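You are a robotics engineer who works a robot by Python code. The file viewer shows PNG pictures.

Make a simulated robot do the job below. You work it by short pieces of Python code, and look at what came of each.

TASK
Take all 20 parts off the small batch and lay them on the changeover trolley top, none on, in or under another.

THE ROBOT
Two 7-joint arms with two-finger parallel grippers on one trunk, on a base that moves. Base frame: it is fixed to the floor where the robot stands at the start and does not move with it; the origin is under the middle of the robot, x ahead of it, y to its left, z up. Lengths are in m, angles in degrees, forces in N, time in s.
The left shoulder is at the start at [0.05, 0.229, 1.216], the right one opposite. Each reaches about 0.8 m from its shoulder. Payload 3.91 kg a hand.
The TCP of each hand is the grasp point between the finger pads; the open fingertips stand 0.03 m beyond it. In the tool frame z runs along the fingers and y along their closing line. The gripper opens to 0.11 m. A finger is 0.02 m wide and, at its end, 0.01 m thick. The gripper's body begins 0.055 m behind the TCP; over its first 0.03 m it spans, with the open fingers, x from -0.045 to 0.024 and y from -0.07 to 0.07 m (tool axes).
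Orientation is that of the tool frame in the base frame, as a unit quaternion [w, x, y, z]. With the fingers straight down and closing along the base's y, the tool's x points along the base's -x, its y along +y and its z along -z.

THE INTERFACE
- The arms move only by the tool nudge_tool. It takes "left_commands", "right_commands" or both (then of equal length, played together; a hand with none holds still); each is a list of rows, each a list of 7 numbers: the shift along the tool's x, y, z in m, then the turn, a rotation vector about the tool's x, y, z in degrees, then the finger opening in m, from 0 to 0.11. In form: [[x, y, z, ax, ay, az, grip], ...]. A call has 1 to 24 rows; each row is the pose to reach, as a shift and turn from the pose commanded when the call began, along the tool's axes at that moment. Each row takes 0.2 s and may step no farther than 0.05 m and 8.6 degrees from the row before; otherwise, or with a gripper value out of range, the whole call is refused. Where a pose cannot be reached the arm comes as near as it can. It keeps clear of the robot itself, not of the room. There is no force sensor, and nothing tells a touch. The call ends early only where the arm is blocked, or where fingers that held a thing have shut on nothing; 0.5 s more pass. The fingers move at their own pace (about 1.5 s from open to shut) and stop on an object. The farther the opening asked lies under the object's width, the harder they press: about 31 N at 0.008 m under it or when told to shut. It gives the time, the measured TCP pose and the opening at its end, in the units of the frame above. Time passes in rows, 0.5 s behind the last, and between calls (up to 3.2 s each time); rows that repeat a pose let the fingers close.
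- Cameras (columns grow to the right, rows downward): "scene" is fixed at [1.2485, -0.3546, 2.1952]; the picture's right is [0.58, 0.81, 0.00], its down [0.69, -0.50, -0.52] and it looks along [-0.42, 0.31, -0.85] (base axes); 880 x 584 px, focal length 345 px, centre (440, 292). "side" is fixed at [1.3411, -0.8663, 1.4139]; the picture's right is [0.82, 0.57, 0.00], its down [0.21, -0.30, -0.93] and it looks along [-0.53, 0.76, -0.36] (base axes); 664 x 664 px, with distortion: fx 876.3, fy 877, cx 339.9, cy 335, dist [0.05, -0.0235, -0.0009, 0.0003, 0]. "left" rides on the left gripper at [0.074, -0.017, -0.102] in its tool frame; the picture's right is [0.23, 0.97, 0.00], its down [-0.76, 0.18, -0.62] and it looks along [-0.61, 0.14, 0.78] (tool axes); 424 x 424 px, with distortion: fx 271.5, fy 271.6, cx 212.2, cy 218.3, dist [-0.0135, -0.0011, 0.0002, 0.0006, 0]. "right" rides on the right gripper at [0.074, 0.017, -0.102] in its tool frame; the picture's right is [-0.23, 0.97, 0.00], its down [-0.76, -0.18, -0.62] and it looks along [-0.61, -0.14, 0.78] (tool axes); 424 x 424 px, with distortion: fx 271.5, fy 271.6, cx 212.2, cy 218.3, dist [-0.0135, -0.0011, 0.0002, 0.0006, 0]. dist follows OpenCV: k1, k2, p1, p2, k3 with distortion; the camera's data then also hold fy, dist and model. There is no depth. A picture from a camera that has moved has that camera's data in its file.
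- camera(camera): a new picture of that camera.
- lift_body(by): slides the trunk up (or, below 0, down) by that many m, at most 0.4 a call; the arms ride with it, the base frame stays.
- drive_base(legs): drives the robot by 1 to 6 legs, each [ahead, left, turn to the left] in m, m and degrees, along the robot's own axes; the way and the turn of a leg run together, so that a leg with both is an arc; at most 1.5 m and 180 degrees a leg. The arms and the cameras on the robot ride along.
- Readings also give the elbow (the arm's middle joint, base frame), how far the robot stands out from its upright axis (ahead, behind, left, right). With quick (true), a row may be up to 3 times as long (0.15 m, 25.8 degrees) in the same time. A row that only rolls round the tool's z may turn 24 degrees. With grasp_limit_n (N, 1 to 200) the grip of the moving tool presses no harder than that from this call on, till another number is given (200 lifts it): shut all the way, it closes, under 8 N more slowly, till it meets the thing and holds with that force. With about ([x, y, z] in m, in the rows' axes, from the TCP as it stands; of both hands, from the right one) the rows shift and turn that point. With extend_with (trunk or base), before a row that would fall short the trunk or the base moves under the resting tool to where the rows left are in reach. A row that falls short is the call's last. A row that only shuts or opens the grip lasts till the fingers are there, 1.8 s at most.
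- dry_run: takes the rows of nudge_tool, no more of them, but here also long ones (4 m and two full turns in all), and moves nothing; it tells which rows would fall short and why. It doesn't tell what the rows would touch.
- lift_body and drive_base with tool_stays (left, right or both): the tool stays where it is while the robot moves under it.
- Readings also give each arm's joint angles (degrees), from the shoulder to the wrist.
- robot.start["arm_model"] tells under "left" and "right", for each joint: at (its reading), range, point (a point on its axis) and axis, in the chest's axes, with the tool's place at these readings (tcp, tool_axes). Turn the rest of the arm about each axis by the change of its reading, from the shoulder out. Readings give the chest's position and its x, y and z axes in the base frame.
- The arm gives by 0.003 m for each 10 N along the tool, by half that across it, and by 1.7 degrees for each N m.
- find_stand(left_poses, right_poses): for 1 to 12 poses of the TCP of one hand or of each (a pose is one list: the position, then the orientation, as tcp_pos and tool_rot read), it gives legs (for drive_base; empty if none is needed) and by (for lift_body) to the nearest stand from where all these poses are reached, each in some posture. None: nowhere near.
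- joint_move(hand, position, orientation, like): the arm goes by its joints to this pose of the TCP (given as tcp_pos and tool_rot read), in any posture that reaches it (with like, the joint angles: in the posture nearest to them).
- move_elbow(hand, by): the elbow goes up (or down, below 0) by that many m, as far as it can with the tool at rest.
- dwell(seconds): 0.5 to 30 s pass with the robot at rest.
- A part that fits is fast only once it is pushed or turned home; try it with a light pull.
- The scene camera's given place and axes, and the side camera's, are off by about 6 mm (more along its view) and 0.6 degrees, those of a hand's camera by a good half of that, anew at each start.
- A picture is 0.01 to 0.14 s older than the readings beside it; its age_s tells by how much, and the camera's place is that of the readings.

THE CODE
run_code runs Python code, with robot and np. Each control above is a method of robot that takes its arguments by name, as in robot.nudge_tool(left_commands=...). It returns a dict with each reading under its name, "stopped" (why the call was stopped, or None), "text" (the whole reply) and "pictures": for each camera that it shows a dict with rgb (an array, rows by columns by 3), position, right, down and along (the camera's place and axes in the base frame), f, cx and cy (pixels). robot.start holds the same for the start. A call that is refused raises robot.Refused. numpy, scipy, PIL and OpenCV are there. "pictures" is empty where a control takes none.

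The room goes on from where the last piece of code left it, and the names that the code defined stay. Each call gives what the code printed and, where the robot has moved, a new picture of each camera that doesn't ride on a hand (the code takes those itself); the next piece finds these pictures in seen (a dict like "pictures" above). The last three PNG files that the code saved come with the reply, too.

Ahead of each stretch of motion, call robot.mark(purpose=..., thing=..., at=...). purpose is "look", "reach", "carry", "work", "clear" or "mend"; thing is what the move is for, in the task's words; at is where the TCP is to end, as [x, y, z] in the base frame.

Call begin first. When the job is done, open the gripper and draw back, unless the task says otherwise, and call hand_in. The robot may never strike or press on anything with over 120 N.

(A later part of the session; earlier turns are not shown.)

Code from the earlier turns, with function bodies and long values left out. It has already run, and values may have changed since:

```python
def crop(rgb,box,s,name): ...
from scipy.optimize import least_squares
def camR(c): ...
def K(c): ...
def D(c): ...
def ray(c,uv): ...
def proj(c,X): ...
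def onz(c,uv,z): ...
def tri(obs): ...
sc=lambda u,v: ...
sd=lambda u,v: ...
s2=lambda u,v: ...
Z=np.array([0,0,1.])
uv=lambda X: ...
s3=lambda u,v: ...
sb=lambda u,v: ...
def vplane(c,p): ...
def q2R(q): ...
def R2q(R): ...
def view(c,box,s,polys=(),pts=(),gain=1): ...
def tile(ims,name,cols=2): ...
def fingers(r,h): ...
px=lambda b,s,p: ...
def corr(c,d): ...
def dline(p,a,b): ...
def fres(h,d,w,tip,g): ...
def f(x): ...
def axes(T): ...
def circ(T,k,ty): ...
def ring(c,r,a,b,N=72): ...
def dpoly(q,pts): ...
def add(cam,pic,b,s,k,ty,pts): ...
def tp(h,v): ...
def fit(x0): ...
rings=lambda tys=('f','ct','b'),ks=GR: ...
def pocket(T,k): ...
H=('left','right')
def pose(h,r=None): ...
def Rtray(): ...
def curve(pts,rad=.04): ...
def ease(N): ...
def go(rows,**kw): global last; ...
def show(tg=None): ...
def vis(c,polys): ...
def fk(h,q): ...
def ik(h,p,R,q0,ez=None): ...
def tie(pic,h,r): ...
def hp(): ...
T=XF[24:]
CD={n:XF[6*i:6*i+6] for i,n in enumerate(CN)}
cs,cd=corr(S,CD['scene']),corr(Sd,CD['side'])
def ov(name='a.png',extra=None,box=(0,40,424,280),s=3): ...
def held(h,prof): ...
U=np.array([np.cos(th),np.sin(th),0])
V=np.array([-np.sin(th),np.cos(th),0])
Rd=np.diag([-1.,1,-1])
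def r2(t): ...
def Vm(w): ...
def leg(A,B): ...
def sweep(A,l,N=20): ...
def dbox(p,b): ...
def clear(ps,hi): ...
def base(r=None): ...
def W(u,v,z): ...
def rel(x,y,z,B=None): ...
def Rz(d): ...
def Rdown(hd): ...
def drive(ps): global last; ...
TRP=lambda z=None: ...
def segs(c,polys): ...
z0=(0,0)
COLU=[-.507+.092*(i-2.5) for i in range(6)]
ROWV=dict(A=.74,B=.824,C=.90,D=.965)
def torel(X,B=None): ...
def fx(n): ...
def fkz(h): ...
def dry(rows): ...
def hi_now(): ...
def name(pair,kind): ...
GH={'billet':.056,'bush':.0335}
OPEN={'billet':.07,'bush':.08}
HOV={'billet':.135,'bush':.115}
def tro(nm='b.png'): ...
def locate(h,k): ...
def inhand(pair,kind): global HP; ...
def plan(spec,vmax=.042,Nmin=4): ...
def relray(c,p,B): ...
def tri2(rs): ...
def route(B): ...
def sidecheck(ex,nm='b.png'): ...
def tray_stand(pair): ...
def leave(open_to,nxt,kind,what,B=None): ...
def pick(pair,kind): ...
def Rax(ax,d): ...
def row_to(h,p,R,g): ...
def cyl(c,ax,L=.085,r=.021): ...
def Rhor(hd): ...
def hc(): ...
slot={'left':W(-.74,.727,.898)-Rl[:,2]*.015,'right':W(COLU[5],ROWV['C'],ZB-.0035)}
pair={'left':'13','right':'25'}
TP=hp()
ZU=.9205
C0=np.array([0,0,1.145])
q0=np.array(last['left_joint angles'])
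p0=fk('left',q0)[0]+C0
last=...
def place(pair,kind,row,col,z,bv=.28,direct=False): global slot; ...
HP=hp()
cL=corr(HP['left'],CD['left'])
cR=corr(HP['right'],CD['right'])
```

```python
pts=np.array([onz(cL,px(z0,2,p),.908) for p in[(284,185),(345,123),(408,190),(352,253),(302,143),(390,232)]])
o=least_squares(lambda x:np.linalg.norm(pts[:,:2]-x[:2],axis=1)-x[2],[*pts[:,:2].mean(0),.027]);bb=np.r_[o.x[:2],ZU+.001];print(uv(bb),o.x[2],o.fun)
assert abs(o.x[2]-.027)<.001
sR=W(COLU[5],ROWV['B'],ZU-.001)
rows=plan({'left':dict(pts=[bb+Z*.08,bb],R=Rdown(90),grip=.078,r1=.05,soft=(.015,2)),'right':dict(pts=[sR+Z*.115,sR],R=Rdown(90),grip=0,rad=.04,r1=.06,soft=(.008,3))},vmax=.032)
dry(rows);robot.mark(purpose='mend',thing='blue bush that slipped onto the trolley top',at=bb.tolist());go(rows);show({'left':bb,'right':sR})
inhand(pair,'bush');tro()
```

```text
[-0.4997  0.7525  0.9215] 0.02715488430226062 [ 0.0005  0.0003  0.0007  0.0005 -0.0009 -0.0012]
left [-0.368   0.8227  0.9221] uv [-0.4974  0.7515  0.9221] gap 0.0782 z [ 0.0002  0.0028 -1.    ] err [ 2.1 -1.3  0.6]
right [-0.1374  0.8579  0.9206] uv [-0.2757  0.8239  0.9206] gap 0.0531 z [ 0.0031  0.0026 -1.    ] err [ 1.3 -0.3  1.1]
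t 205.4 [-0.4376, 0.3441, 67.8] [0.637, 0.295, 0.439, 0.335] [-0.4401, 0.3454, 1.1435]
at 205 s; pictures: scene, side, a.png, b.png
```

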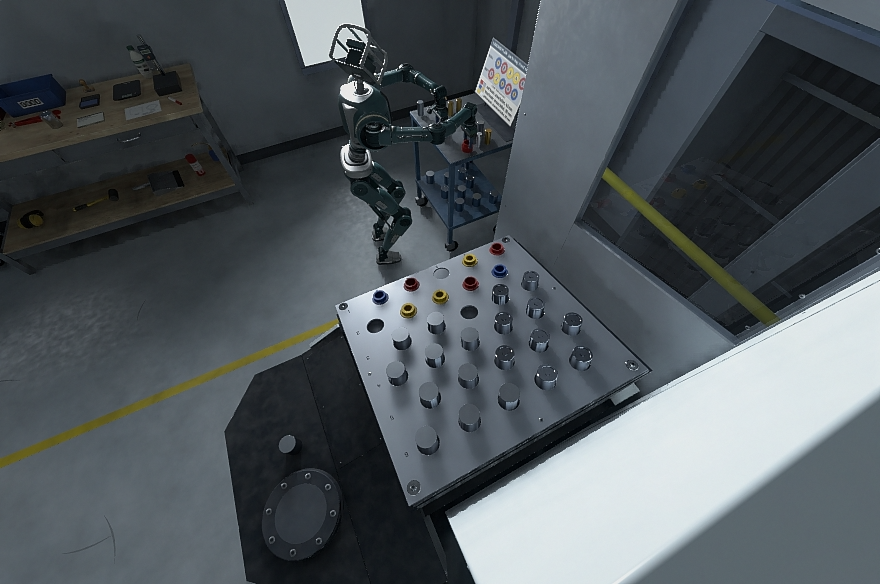

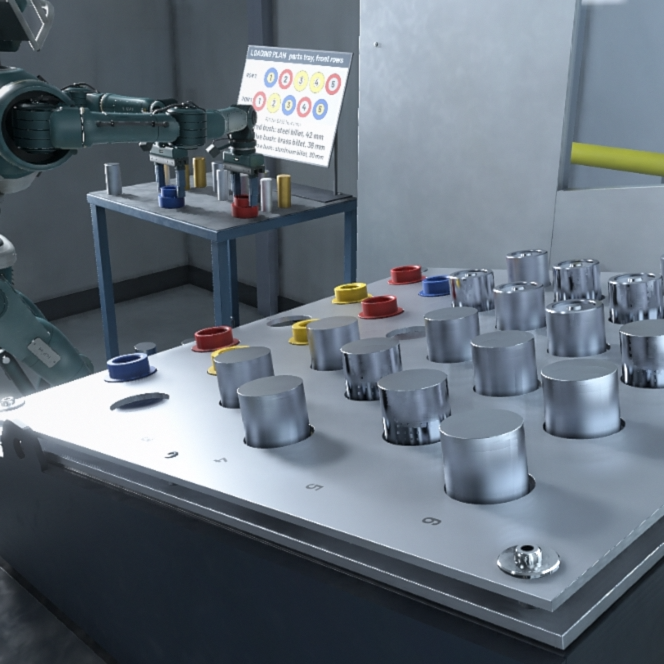

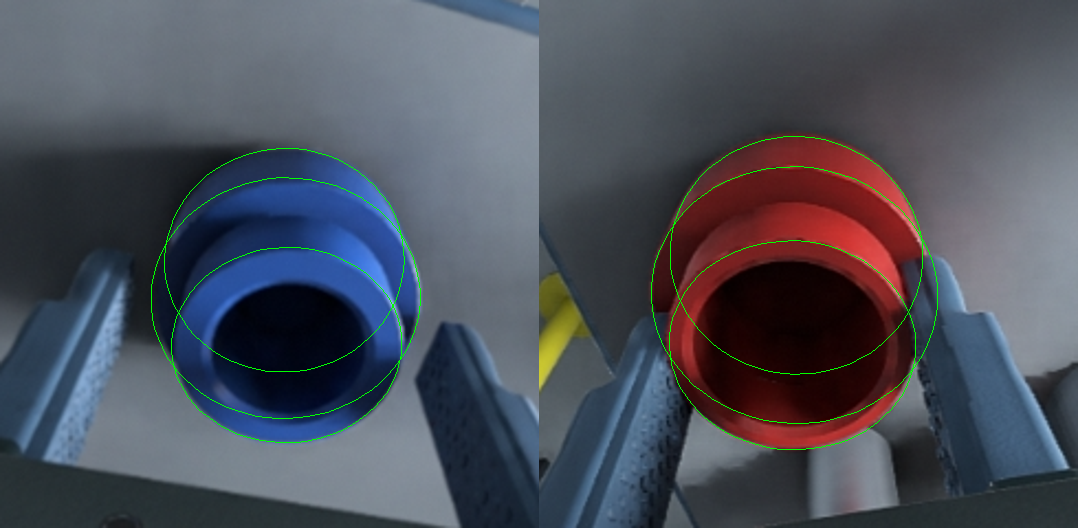

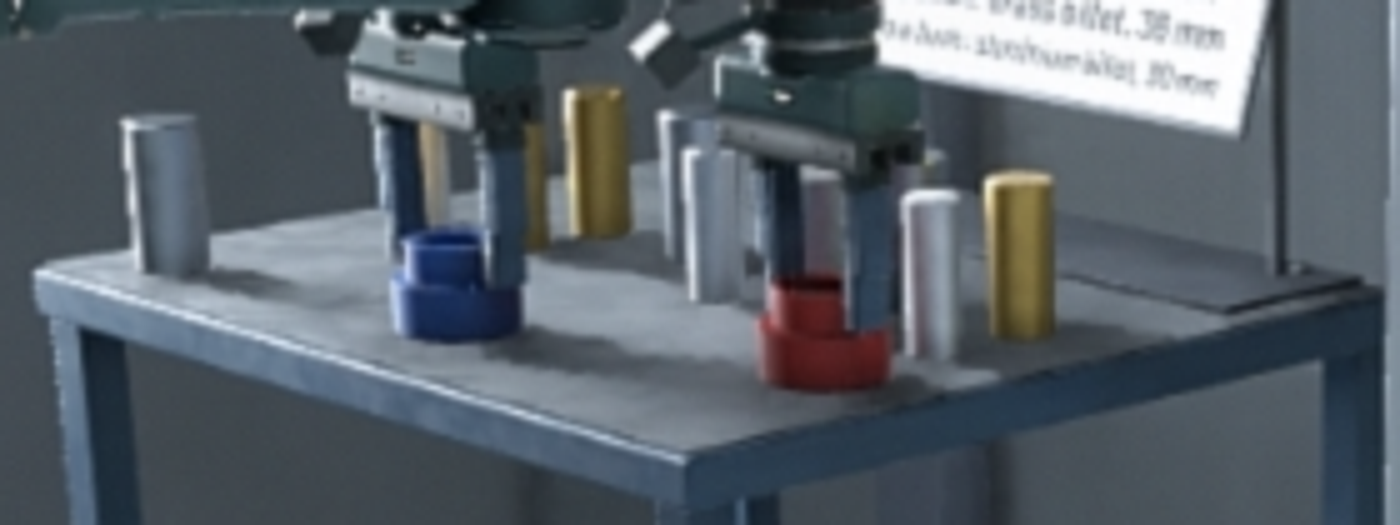

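```python
nxt={'left':'22','right':'15'};Bn=tray_stand(nxt);dh=base()[2]-Bn[2]
def hover(h,nxt,B):
    a,b,n=axes(T);q=torel(pocket(T,nxt[h])+n*HOV['bush'],B);q[0]=min(q[0],.52);q[1]=min(q[1],.22);return rel(*q)
go({'left':[[0,0,0,0,0,0,0]],'right':[[0,0,0,0,0,0,.074]]});assert abs(last['left_finger_gap']-.054)<.003
sL=W(COLU[2],ROWV['B'],ZU-.0005);pl,pr=pose('left')[0],pose('right')[0]
rows=plan({'left':dict(pts=[pl+Z*.03,sL+Z*.03,sL],R=Rdown(90),grip=0,rad=.02,soft=(.006,2)),'right':dict(pts=[np.r_[pr[:2],1.02],hover('right',nxt,Bn)],R=Rz(dh)@Rtray(),grip=.074,r0=.06)},vmax=.03)
dry(rows);robot.mark(purpose='carry',thing='blue bush to its place on the changeover trolley top',at=sL.tolist());go(rows);show({'left':sL})
inhand(pair,'bush');tro()
```

```text
left [-0.4134  0.9039  0.9208] uv [-0.5555  0.8242  0.9208] gap 0.0527 z [-0.0028  0.0002 -1.    ] err [-2.4  0.6  0.8]
right [-0.0801  0.7294  1.0406] uv [-0.1982  0.7065  1.0406] gap 0.0745 z [ 0.0742  0.1719 -0.9823] 
t 209.7 [-0.4376, 0.3441, 67.8] [0.575, 0.295, 0.461, 0.491] [-0.4418, 0.3453, 1.146]
at 210 s; pictures: scene, side, a.png, b.png
```

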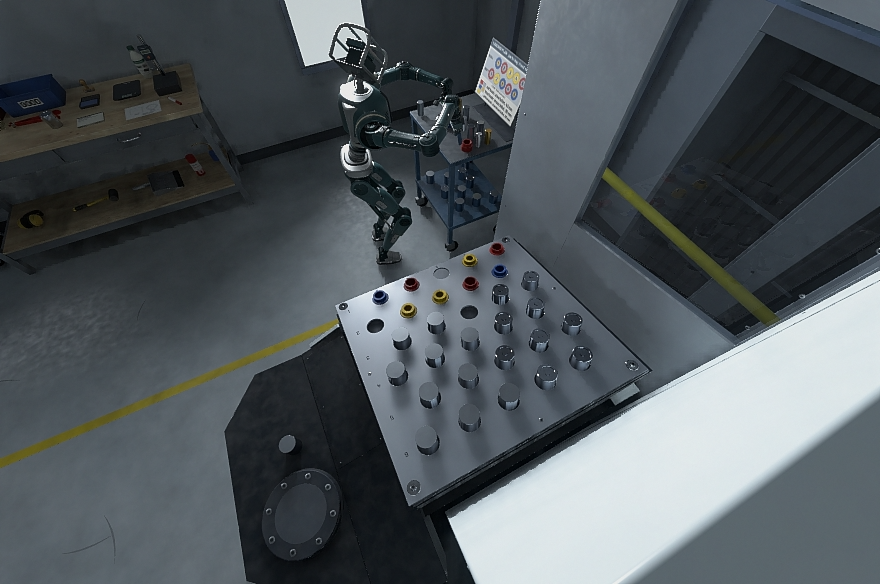

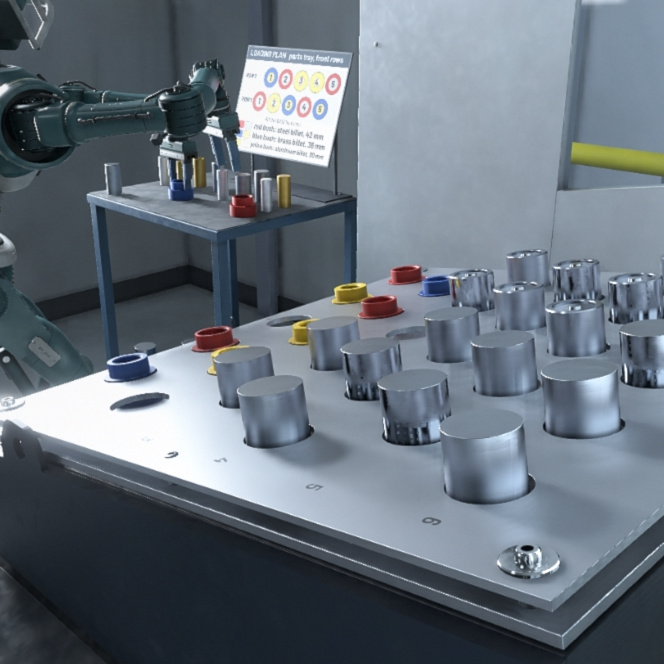

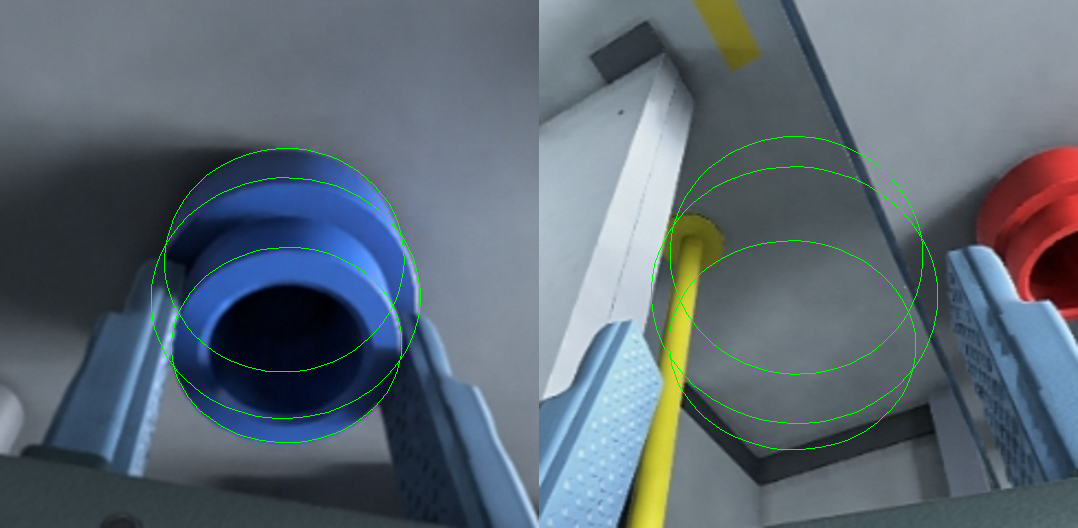

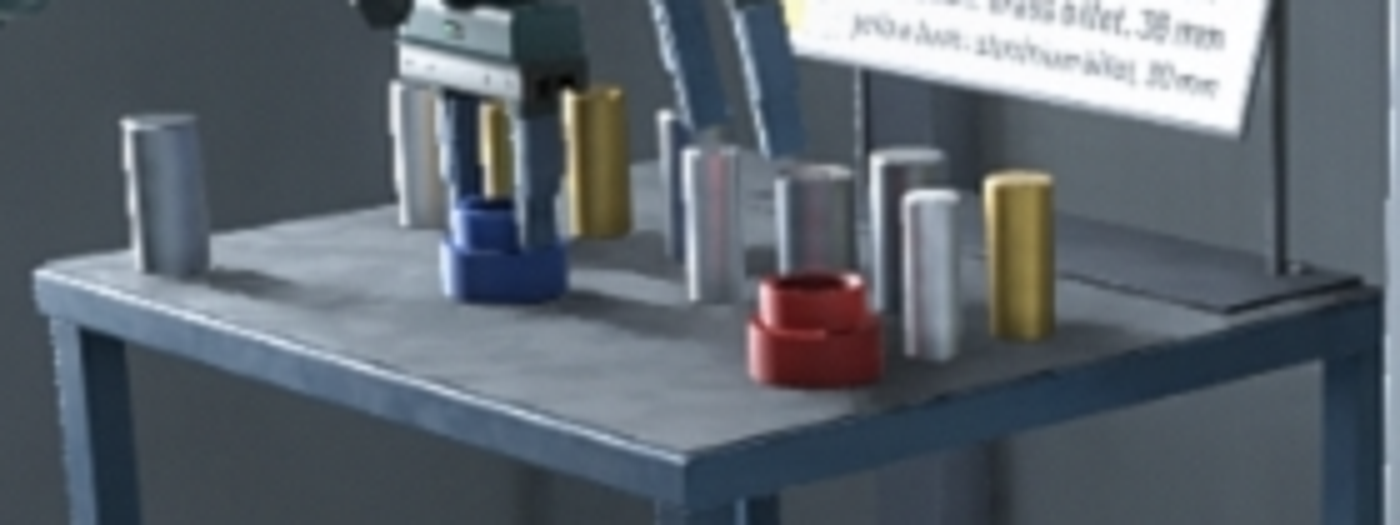

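```python
OPEN['bush']=.076
def leave(open_to,nxt,kind,what,hands=H):
    a,b,n=axes(T);B=tray_stand(nxt);dh=base()[2]-B[2];spec={}
    for h in hands:
        e=hover(h,nxt,B);p=pose(h)[0]
        spec[h]=dict(pts=[np.r_[p[:2],1.02],e],R=Rz(dh)@Rtray(),grip=open_to,rad=.04,r0=.06)
    rows=plan(spec,vmax=.036)
    for h in hands: rows[h]=[[0,0,0,0,0,0,open_to]]+rows[h]
    dry(rows);robot.mark(purpose='clear',thing=what,at=spec[hands[-1]]['pts'][-1].tolist());go(rows)
    assert not last['stopped']
    global TP
    TP=hp();tile([view(TP[h],(0,0,424,280),1.8) for h in ('right','left')],'b.png')
    ps=route(B)
    robot.mark(purpose='reach',thing=name(nxt,kind)+' of the small batch',at=(pocket(T,nxt['right'])+n*GH[kind]).tolist())
    drive(ps);show();print(last['left_joint angles'],last['right_joint angles'])
pair=nxt;leave(.076,pair,'bush','blue bush',hands=('left',))
HP=hp();ov(extra=rings(('f','ct')),s=2.2);[locate(h,pair[h]) for h in H];
```

```text
via (-0.25, 0.15, 45) {'tro': 0.081, 'tab': 0.095, 'sign': 0.148, 'mach': 0.125}
base [-0.003  0.143  0.419] asked [-0.005  0.142  0.   ] t 217.5
left [0.5643 0.244  1.0613] uv [0.5169 0.3329 1.0613] gap 0.0757 z [ 0.1851 -0.0345 -0.9821] 
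right [ 0.4791 -0.1179  1.0389] uv [ 0.4919 -0.0381  1.0389] gap 0.0745 z [ 0.1832 -0.0322 -0.9826] 
t 217.5 [0.0221, 0.1406, -8.9] [0.554, 0.295, 0.478, 0.491] [0.0209, 0.1417, 1.1463]
[95.3, 39.5, -79.0, 93.1, -93.5, 97.3, -127.1] [97.9, 43.5, -85.9, 101.2, -91.7, 92.7, -122.6]
left 22 offset mm [-1.   1.  34.5] rms 0.23
right 15 offset mm [-1.6 -1.2 34.3] rms 0.23
at 218 s; pictures: scene, side, b.png, a.png
```

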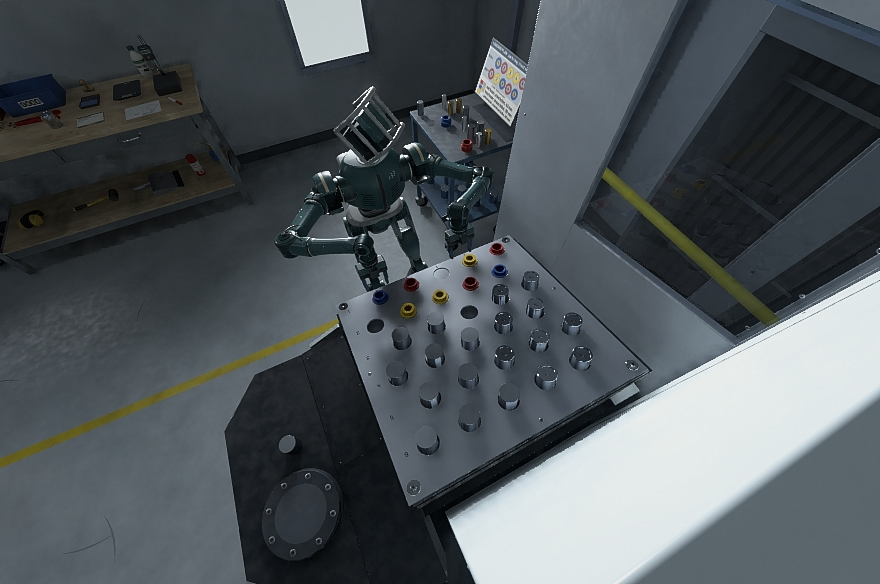

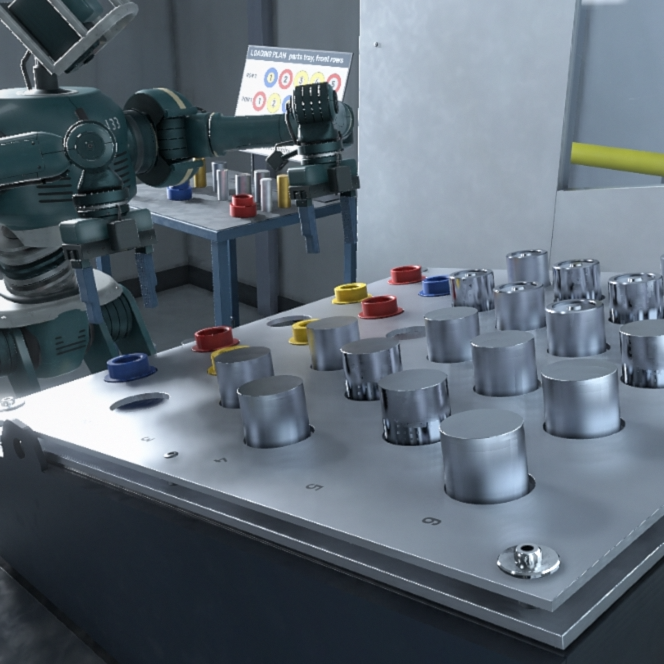

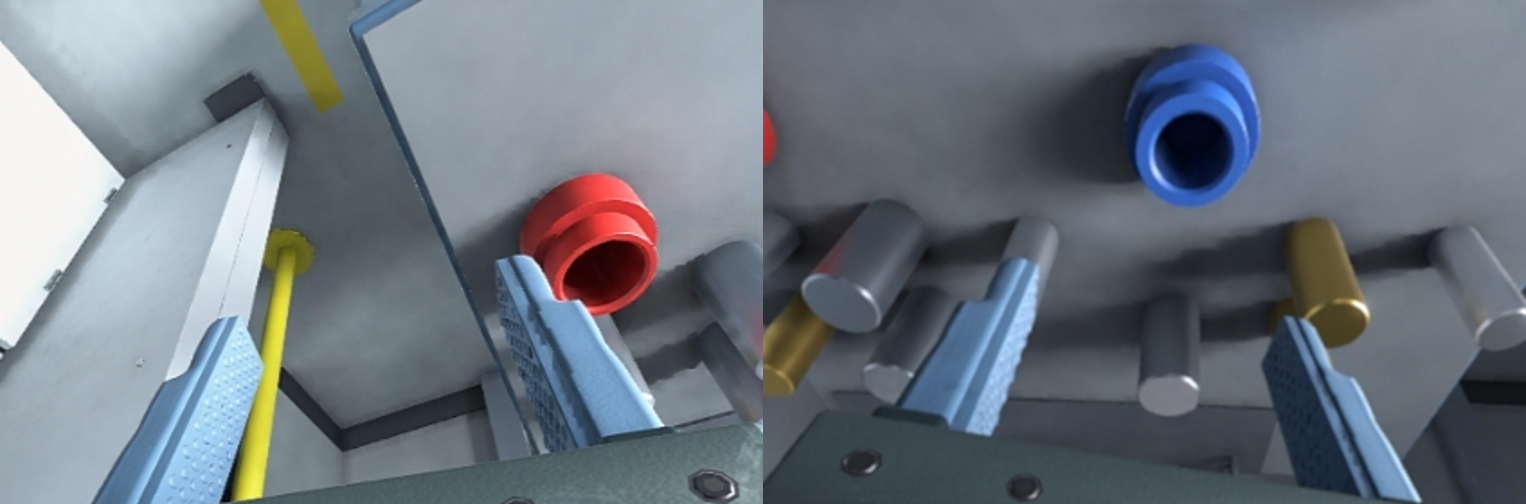

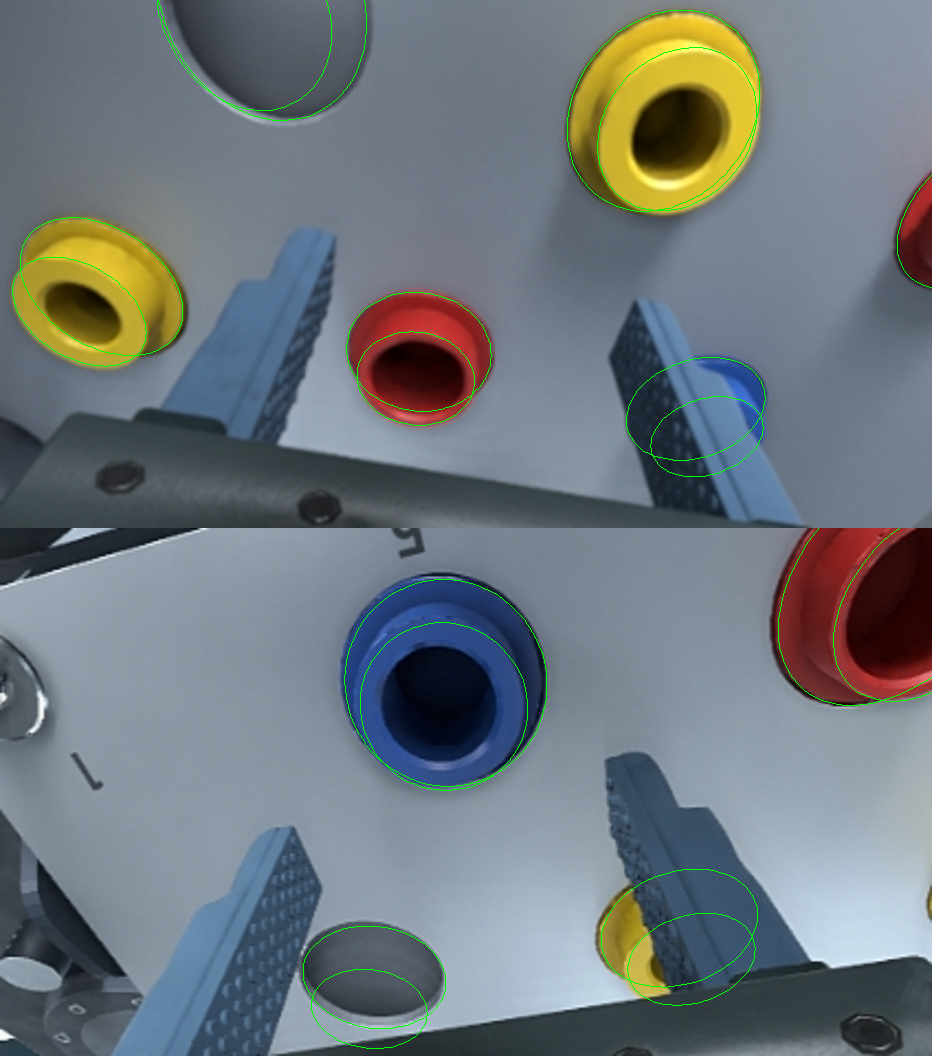

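```python
GH['bush']=.0345;ZU=.921
pick(pair,'bush');ex=inhand(pair,'bush')
```

```text
left 22 offset mm [-1.   1.  34.5] rms 0.23
right 15 offset mm [-1.6 -1.2 34.3] rms 0.23
left [0.6706 0.2193 0.9831] uv [0.6258 0.3259 0.9831] gap 0.0533 z [ 0.1834 -0.0293 -0.9826] err [ 0.6 -1.1 -1.4]
right [ 0.4865 -0.1226  0.9617] uv [ 0.5    -0.0415  0.9617] gap 0.0535 z [ 0.1851 -0.0331 -0.9822] err [1.4 0.8 1.1]
t 221.2 [0.0223, 0.1405, -8.9] [0.662, 0.295, 0.404, 0.492] [0.0211, 0.1417, 1.1463]
left [0.5065 0.2055 1.0613] uv [0.4661 0.2855 1.0613] gap 0.0533 z [ 0.006  -0.0005 -1.    ] 
right [ 0.4617 -0.068   1.0599] uv [0.4666 0.0083 1.0599] gap 0.0535 z [ 0.0025  0.0058 -1.    ] 
t 224.4 [0.0223, 0.1405, -8.9] [0.514, 0.295, 0.453, 0.454] [0.0209, 0.1429, 1.1464]
at 224 s; pictures: scene, side, a.png
```

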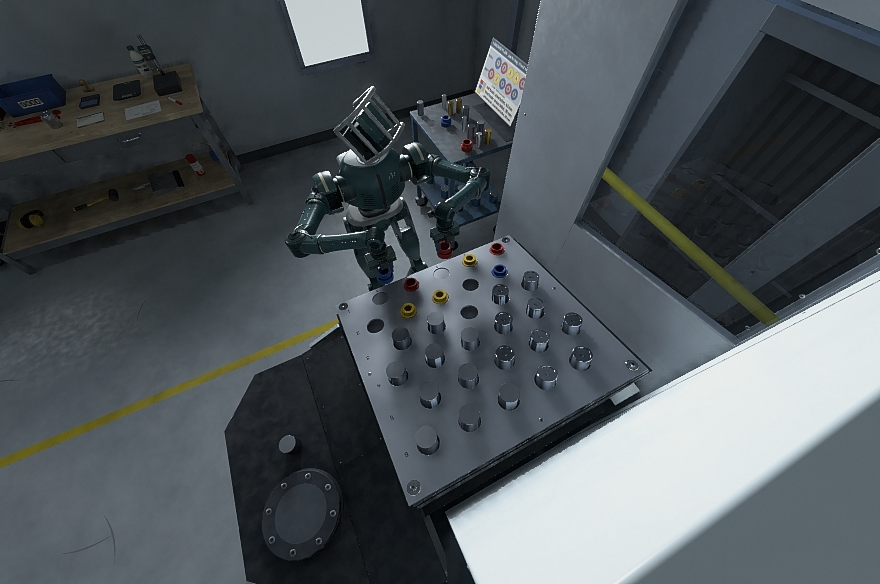

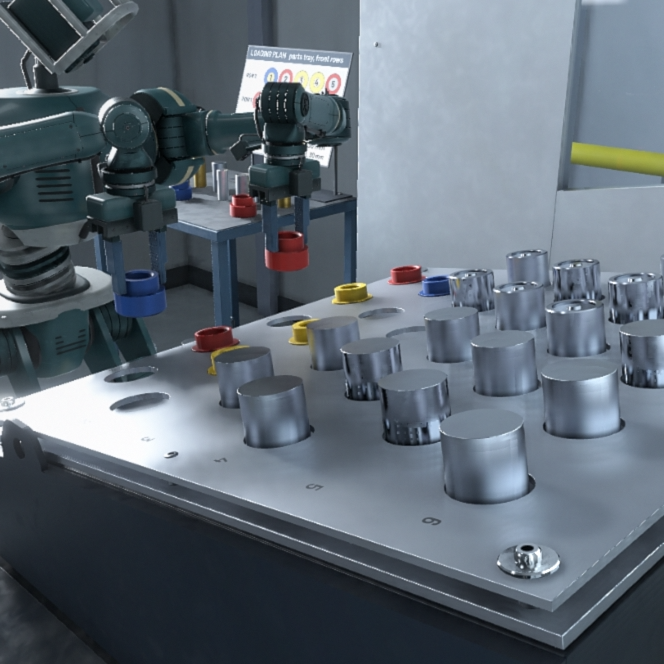

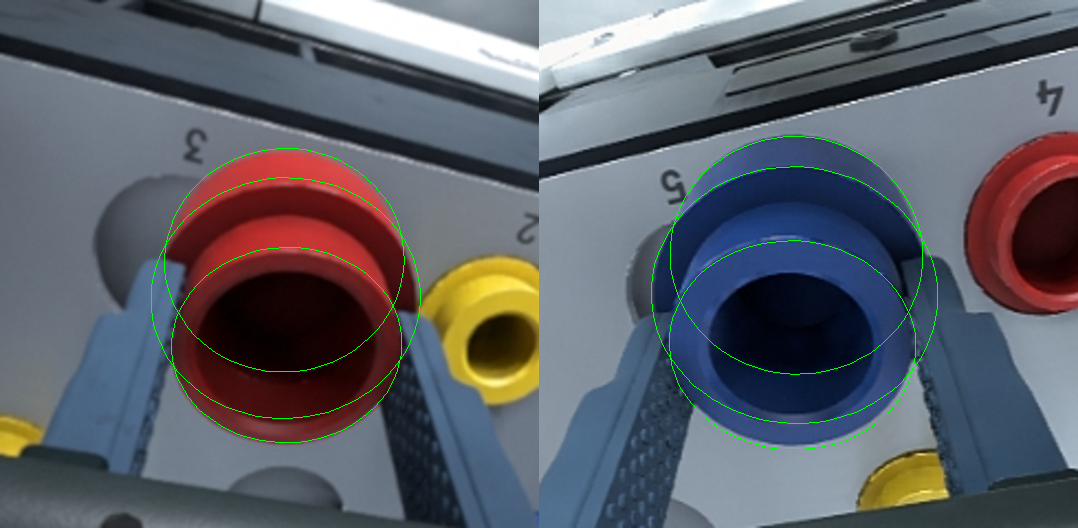

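```python
place(pair,'bush','B',0,{'left':ZU-.0005,'right':ZU+.0005})
inhand(pair,'bush');tro()
```

```text
via (-0.25, 0.15, 45) {'tro': 0.07, 'tab': 0.093, 'sign': 0.205, 'mach': 0.136}
base [-0.564  0.282 89.566] asked [-0.56  0.28 90.  ] t 230.2
left [-0.5907  0.9342  0.9217] uv [-0.7353  0.8252  0.9217] gap 0.0533 z [ 0.0015  0.0013 -1.    ] err [1.8 0.9 1.2]
right [-0.3216  0.8884  0.9226] uv [-0.4624  0.8239  0.9226] gap 0.0535 z [-0.0011  0.0043 -1.    ] err [-1.4  0.2  1.1]
t 232.3 [-0.5115, 0.3701, 80.2] [0.589, 0.295, 0.444, 0.388] [-0.5107, 0.3692, 1.1474]
at 232 s; pictures: scene, side, a.png, b.png
```

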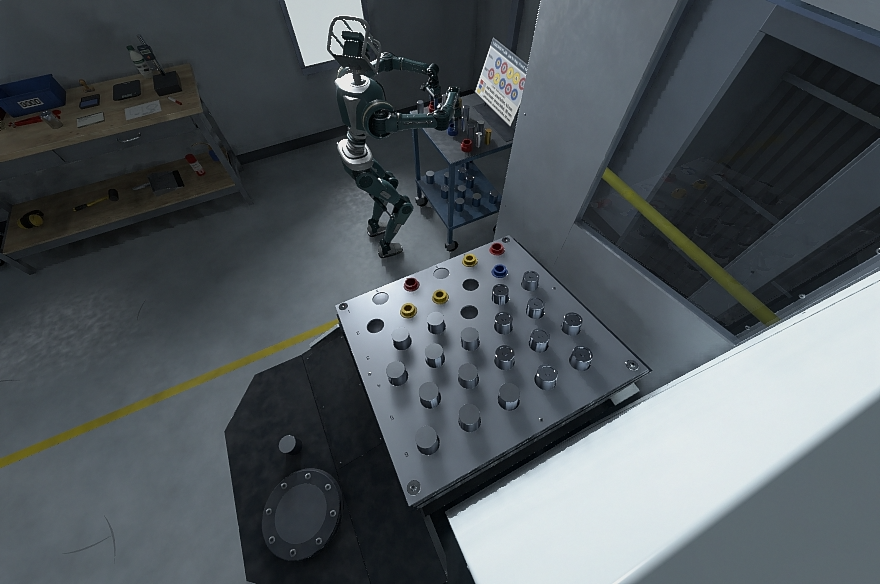

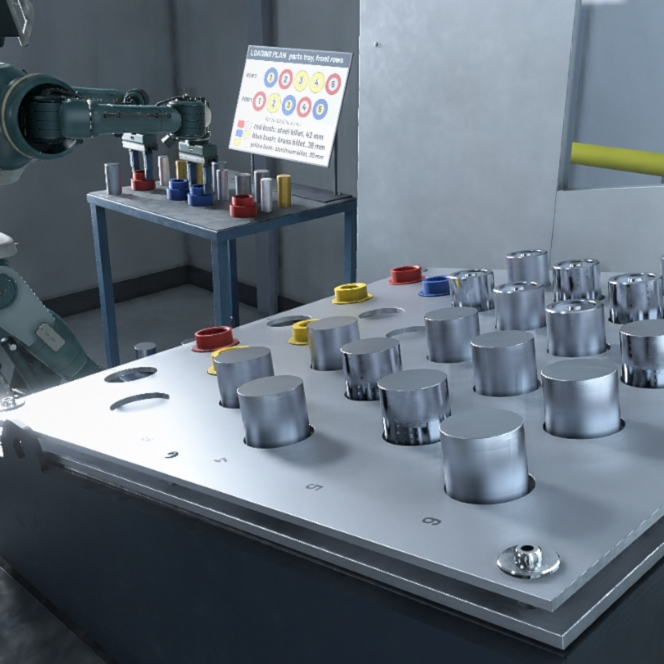

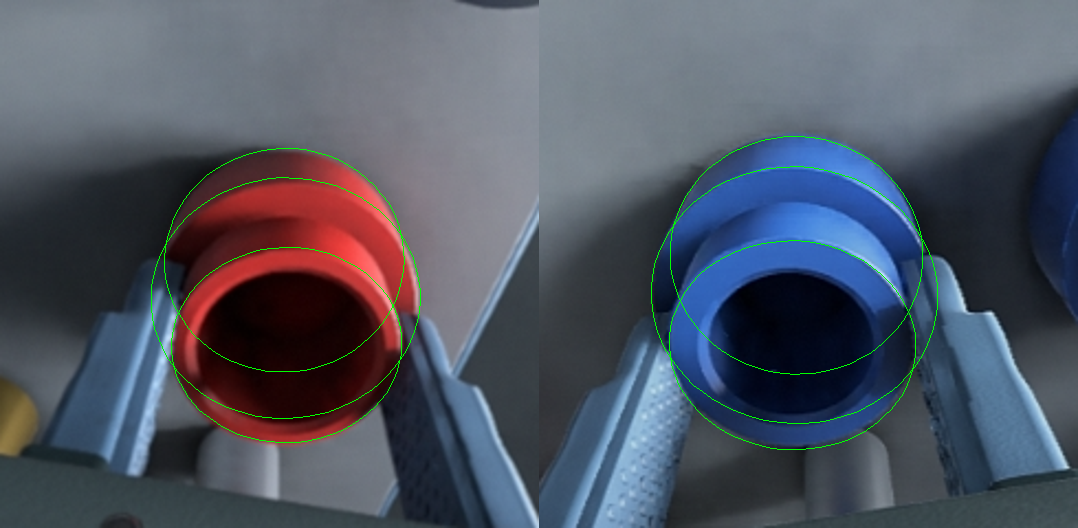

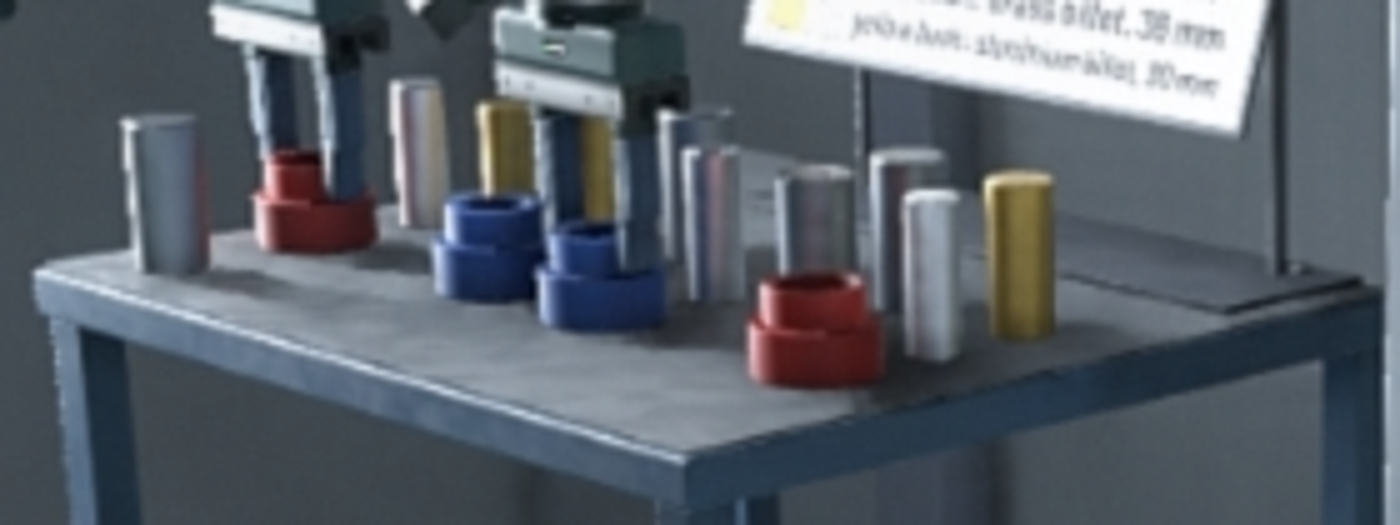

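```python
old=name(pair,'bush');pair={'left':'12','right':'24'};leave(.076,pair,'bush',old)
def slots(rowsel='B'): return [ring(W(COLU[i],ROWV[r],.908),.027,U,V) for r in rowsel for i in range(6)]
def tpv(rowsel):
    ims=[]
    for h in('right','left'):
        c=corr(TP[h],CD[h]);ims.append(view(c,(0,0,424,260),2,vis(c,slots(rowsel))))
    tile(ims,'b.png')
tpv('B')
HP=hp();ov(extra=rings(('f','ct')),s=2.2);[locate(h,pair[h]) for h in H];
```

```text
via (-0.25, 0.1, 25) {'tro': 0.069, 'tab': 0.095, 'sign': 0.166, 'mach': 0.131}
base [-0.004  0.216  0.367] asked [-0.005  0.215  0.   ] t 241.0
left [0.5424 0.3139 1.0389] uv [0.4838 0.3983 1.0389] gap 0.076 z [ 0.1851 -0.0323 -0.9822] 
right [ 0.5163 -0.0448  1.0633] uv [0.5167 0.0401 1.0633] gap 0.0763 z [ 0.1812 -0.032  -0.9829] 
t 241.0 [0.0295, 0.2134, -9.2] [0.553, 0.295, 0.49, 0.473] [0.0315, 0.2136, 1.1469]
[94.9, 42.8, -82.1, 102.1, -93.2, 94.6, -121.0] [99.1, 38.8, -83.9, 92.8, -91.0, 95.3, -126.3]
left 12 offset mm [ 0.1  0.2 34.7] rms 0.18
right 24 offset mm [ 1.  -1.6 34.7] rms 0.4
at 241 s; pictures: scene, side, b.png, a.png
```

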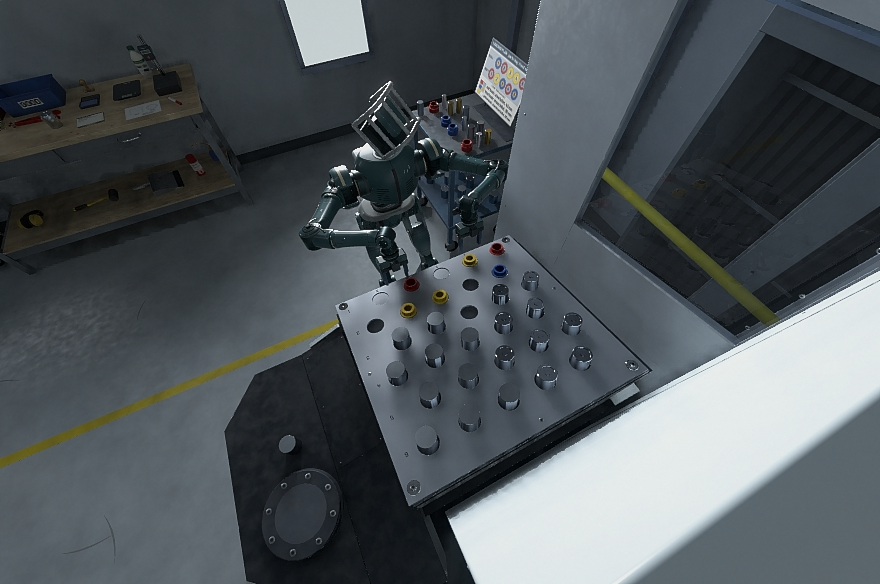

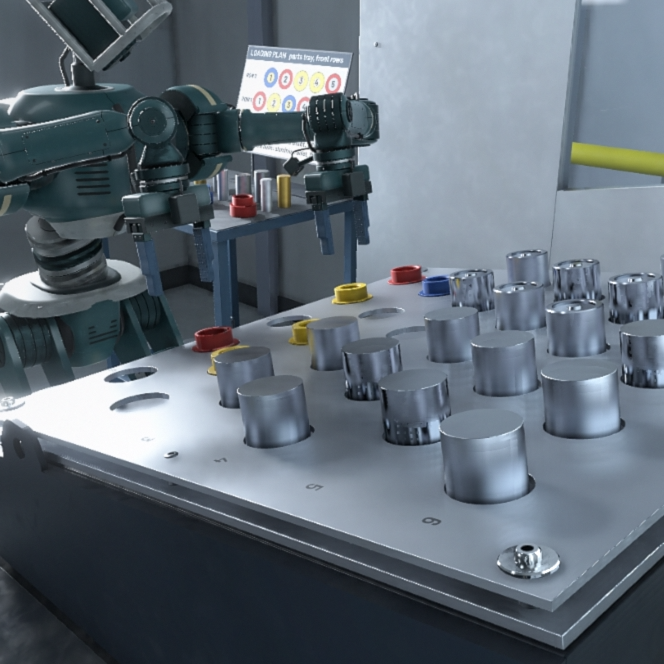

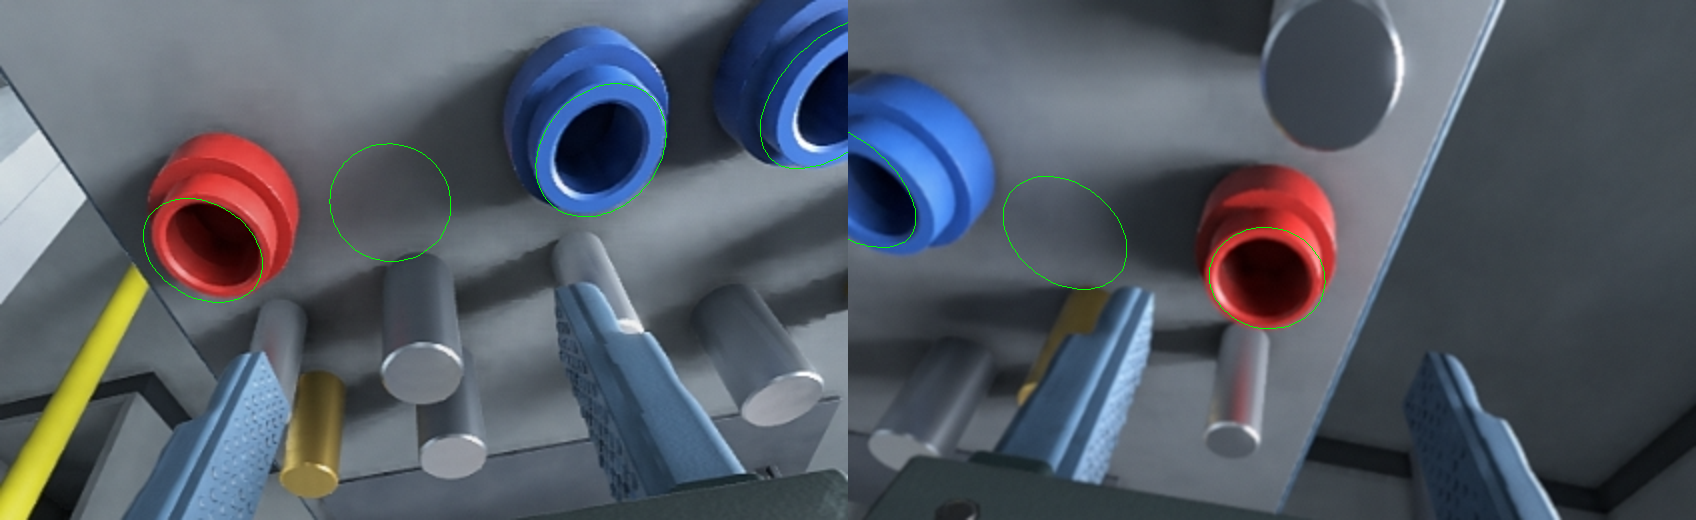

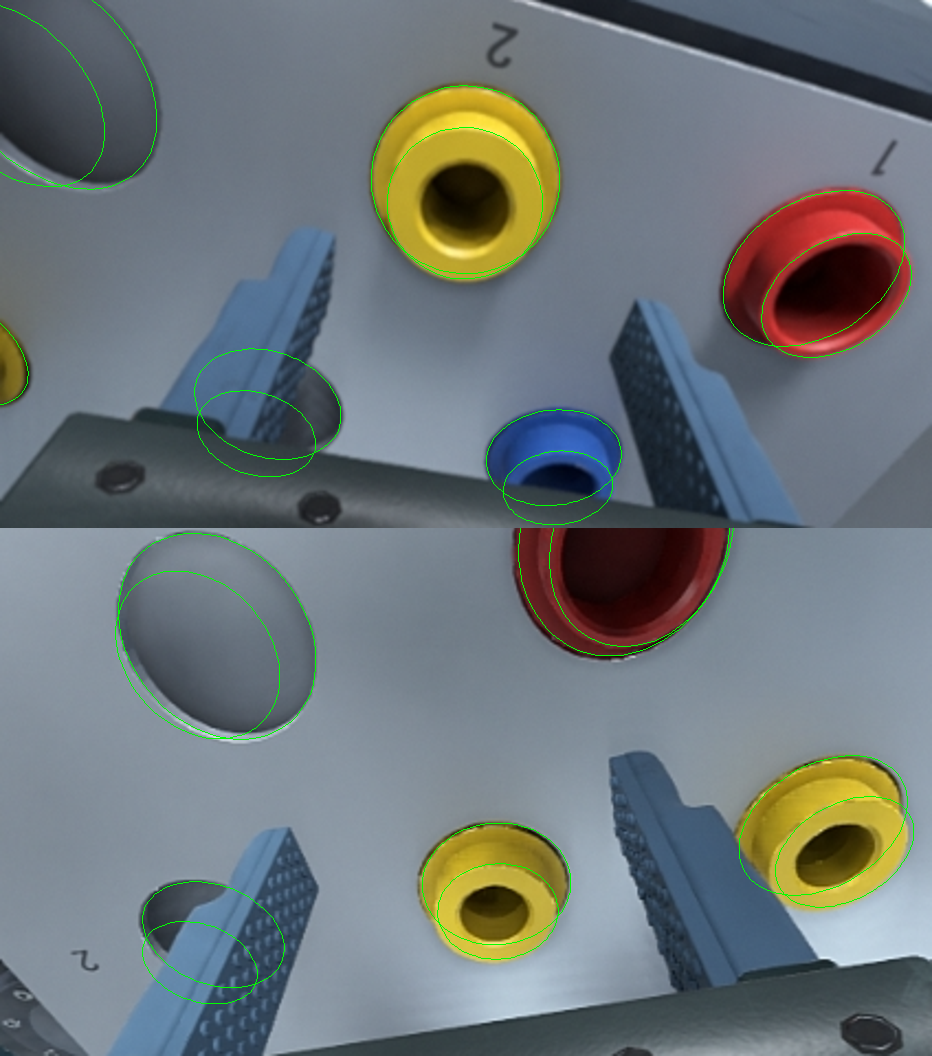

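```python
COLU[1]-=.003;COLU[4]-=.002
pick(pair,'bush');ex=inhand(pair,'bush')
```

```text
left 12 offset mm [ 0.1  0.2 34.7] rms 0.18
right 24 offset mm [ 1.  -1.6 34.7] rms 0.4
left [0.5591 0.3068 0.9616] uv [0.5015 0.394  0.9616] gap 0.0534 z [ 0.1831 -0.0331 -0.9825] err [-0.1  0.7  0.7]
right [ 0.622  -0.0677  0.9848] uv [0.6247 0.0348 0.9848] gap 0.0536 z [ 0.1835 -0.0292 -0.9826] err [-1.3  0.4 -0.1]
t 244.1 [0.03, 0.2135, -9.2] [0.662, 0.295, 0.482, 0.407] [0.0317, 0.2138, 1.147]
left [0.5177 0.2756 1.0593] uv [0.4657 0.3565 1.0593] gap 0.0531 z [ 0.002  -0.0002 -1.    ] 
right [0.4755 0.0047 1.0596] uv [0.4683 0.0823 1.0596] gap 0.0535 z [ 0.0037 -0.0043 -1.    ] 
t 247.6 [0.03, 0.2135, -9.2] [0.518, 0.295, 0.451, 0.45] [0.0319, 0.2137, 1.1469]
at 248 s; pictures: scene, side, a.png
```

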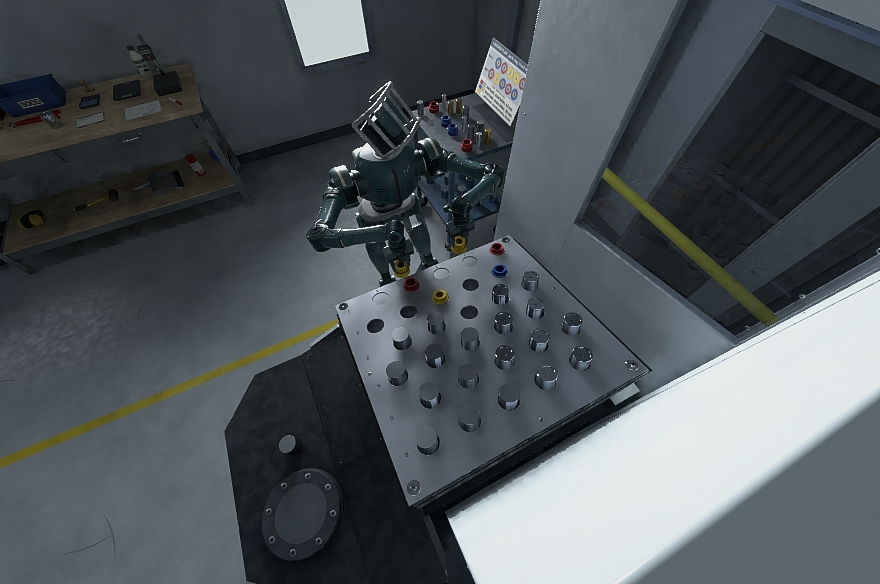

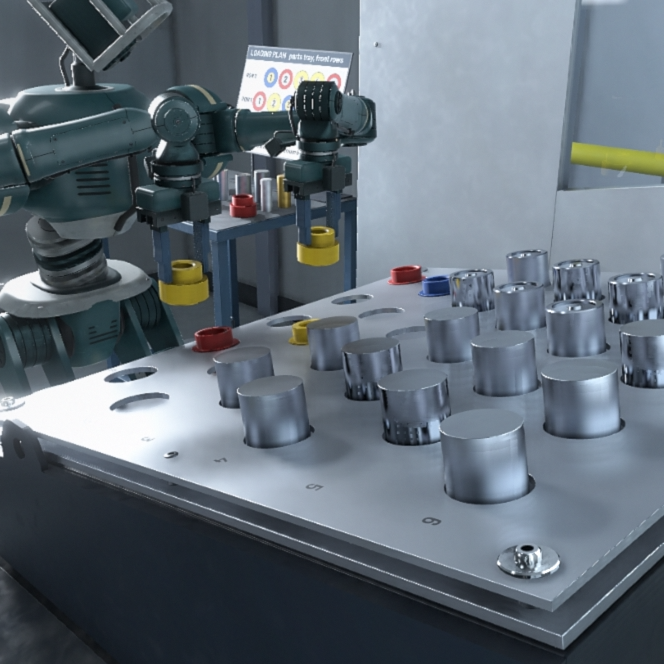

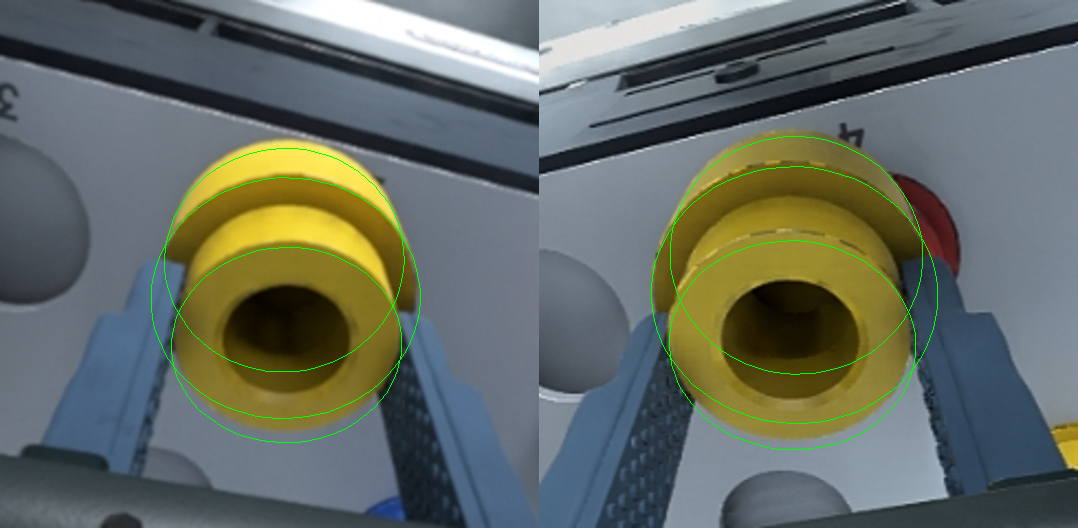

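```python
place(pair,'bush','B',1,{'left':ZU+.002,'right':ZU+.001})
inhand(pair,'bush');tro()
```

```text
via (-0.25, 0.1, 45) {'tro': 0.07, 'tab': 0.093, 'sign': 0.214, 'mach': 0.123}
base [-0.51   0.278 90.129] asked [-0.51  0.28 90.  ] t 253.1
left [-0.5043  0.9186  0.9251] uv [-0.6476  0.8239  0.9251] gap 0.0531 z [-0.0026  0.003  -1.    ] err [ 0.4 -0.2  2.1]
right [-0.2314  0.8725  0.9235] uv [-0.3708  0.823   0.9235] gap 0.0535 z [ 0.0002  0.0028 -1.    ] err [ 0.  -1.   1.5]
t 255.6 [-0.4574, 0.3586, 80.8] [0.594, 0.295, 0.415, 0.418] [-0.4583, 0.3565, 1.1462]
at 256 s; pictures: scene, side, a.png, b.png
```

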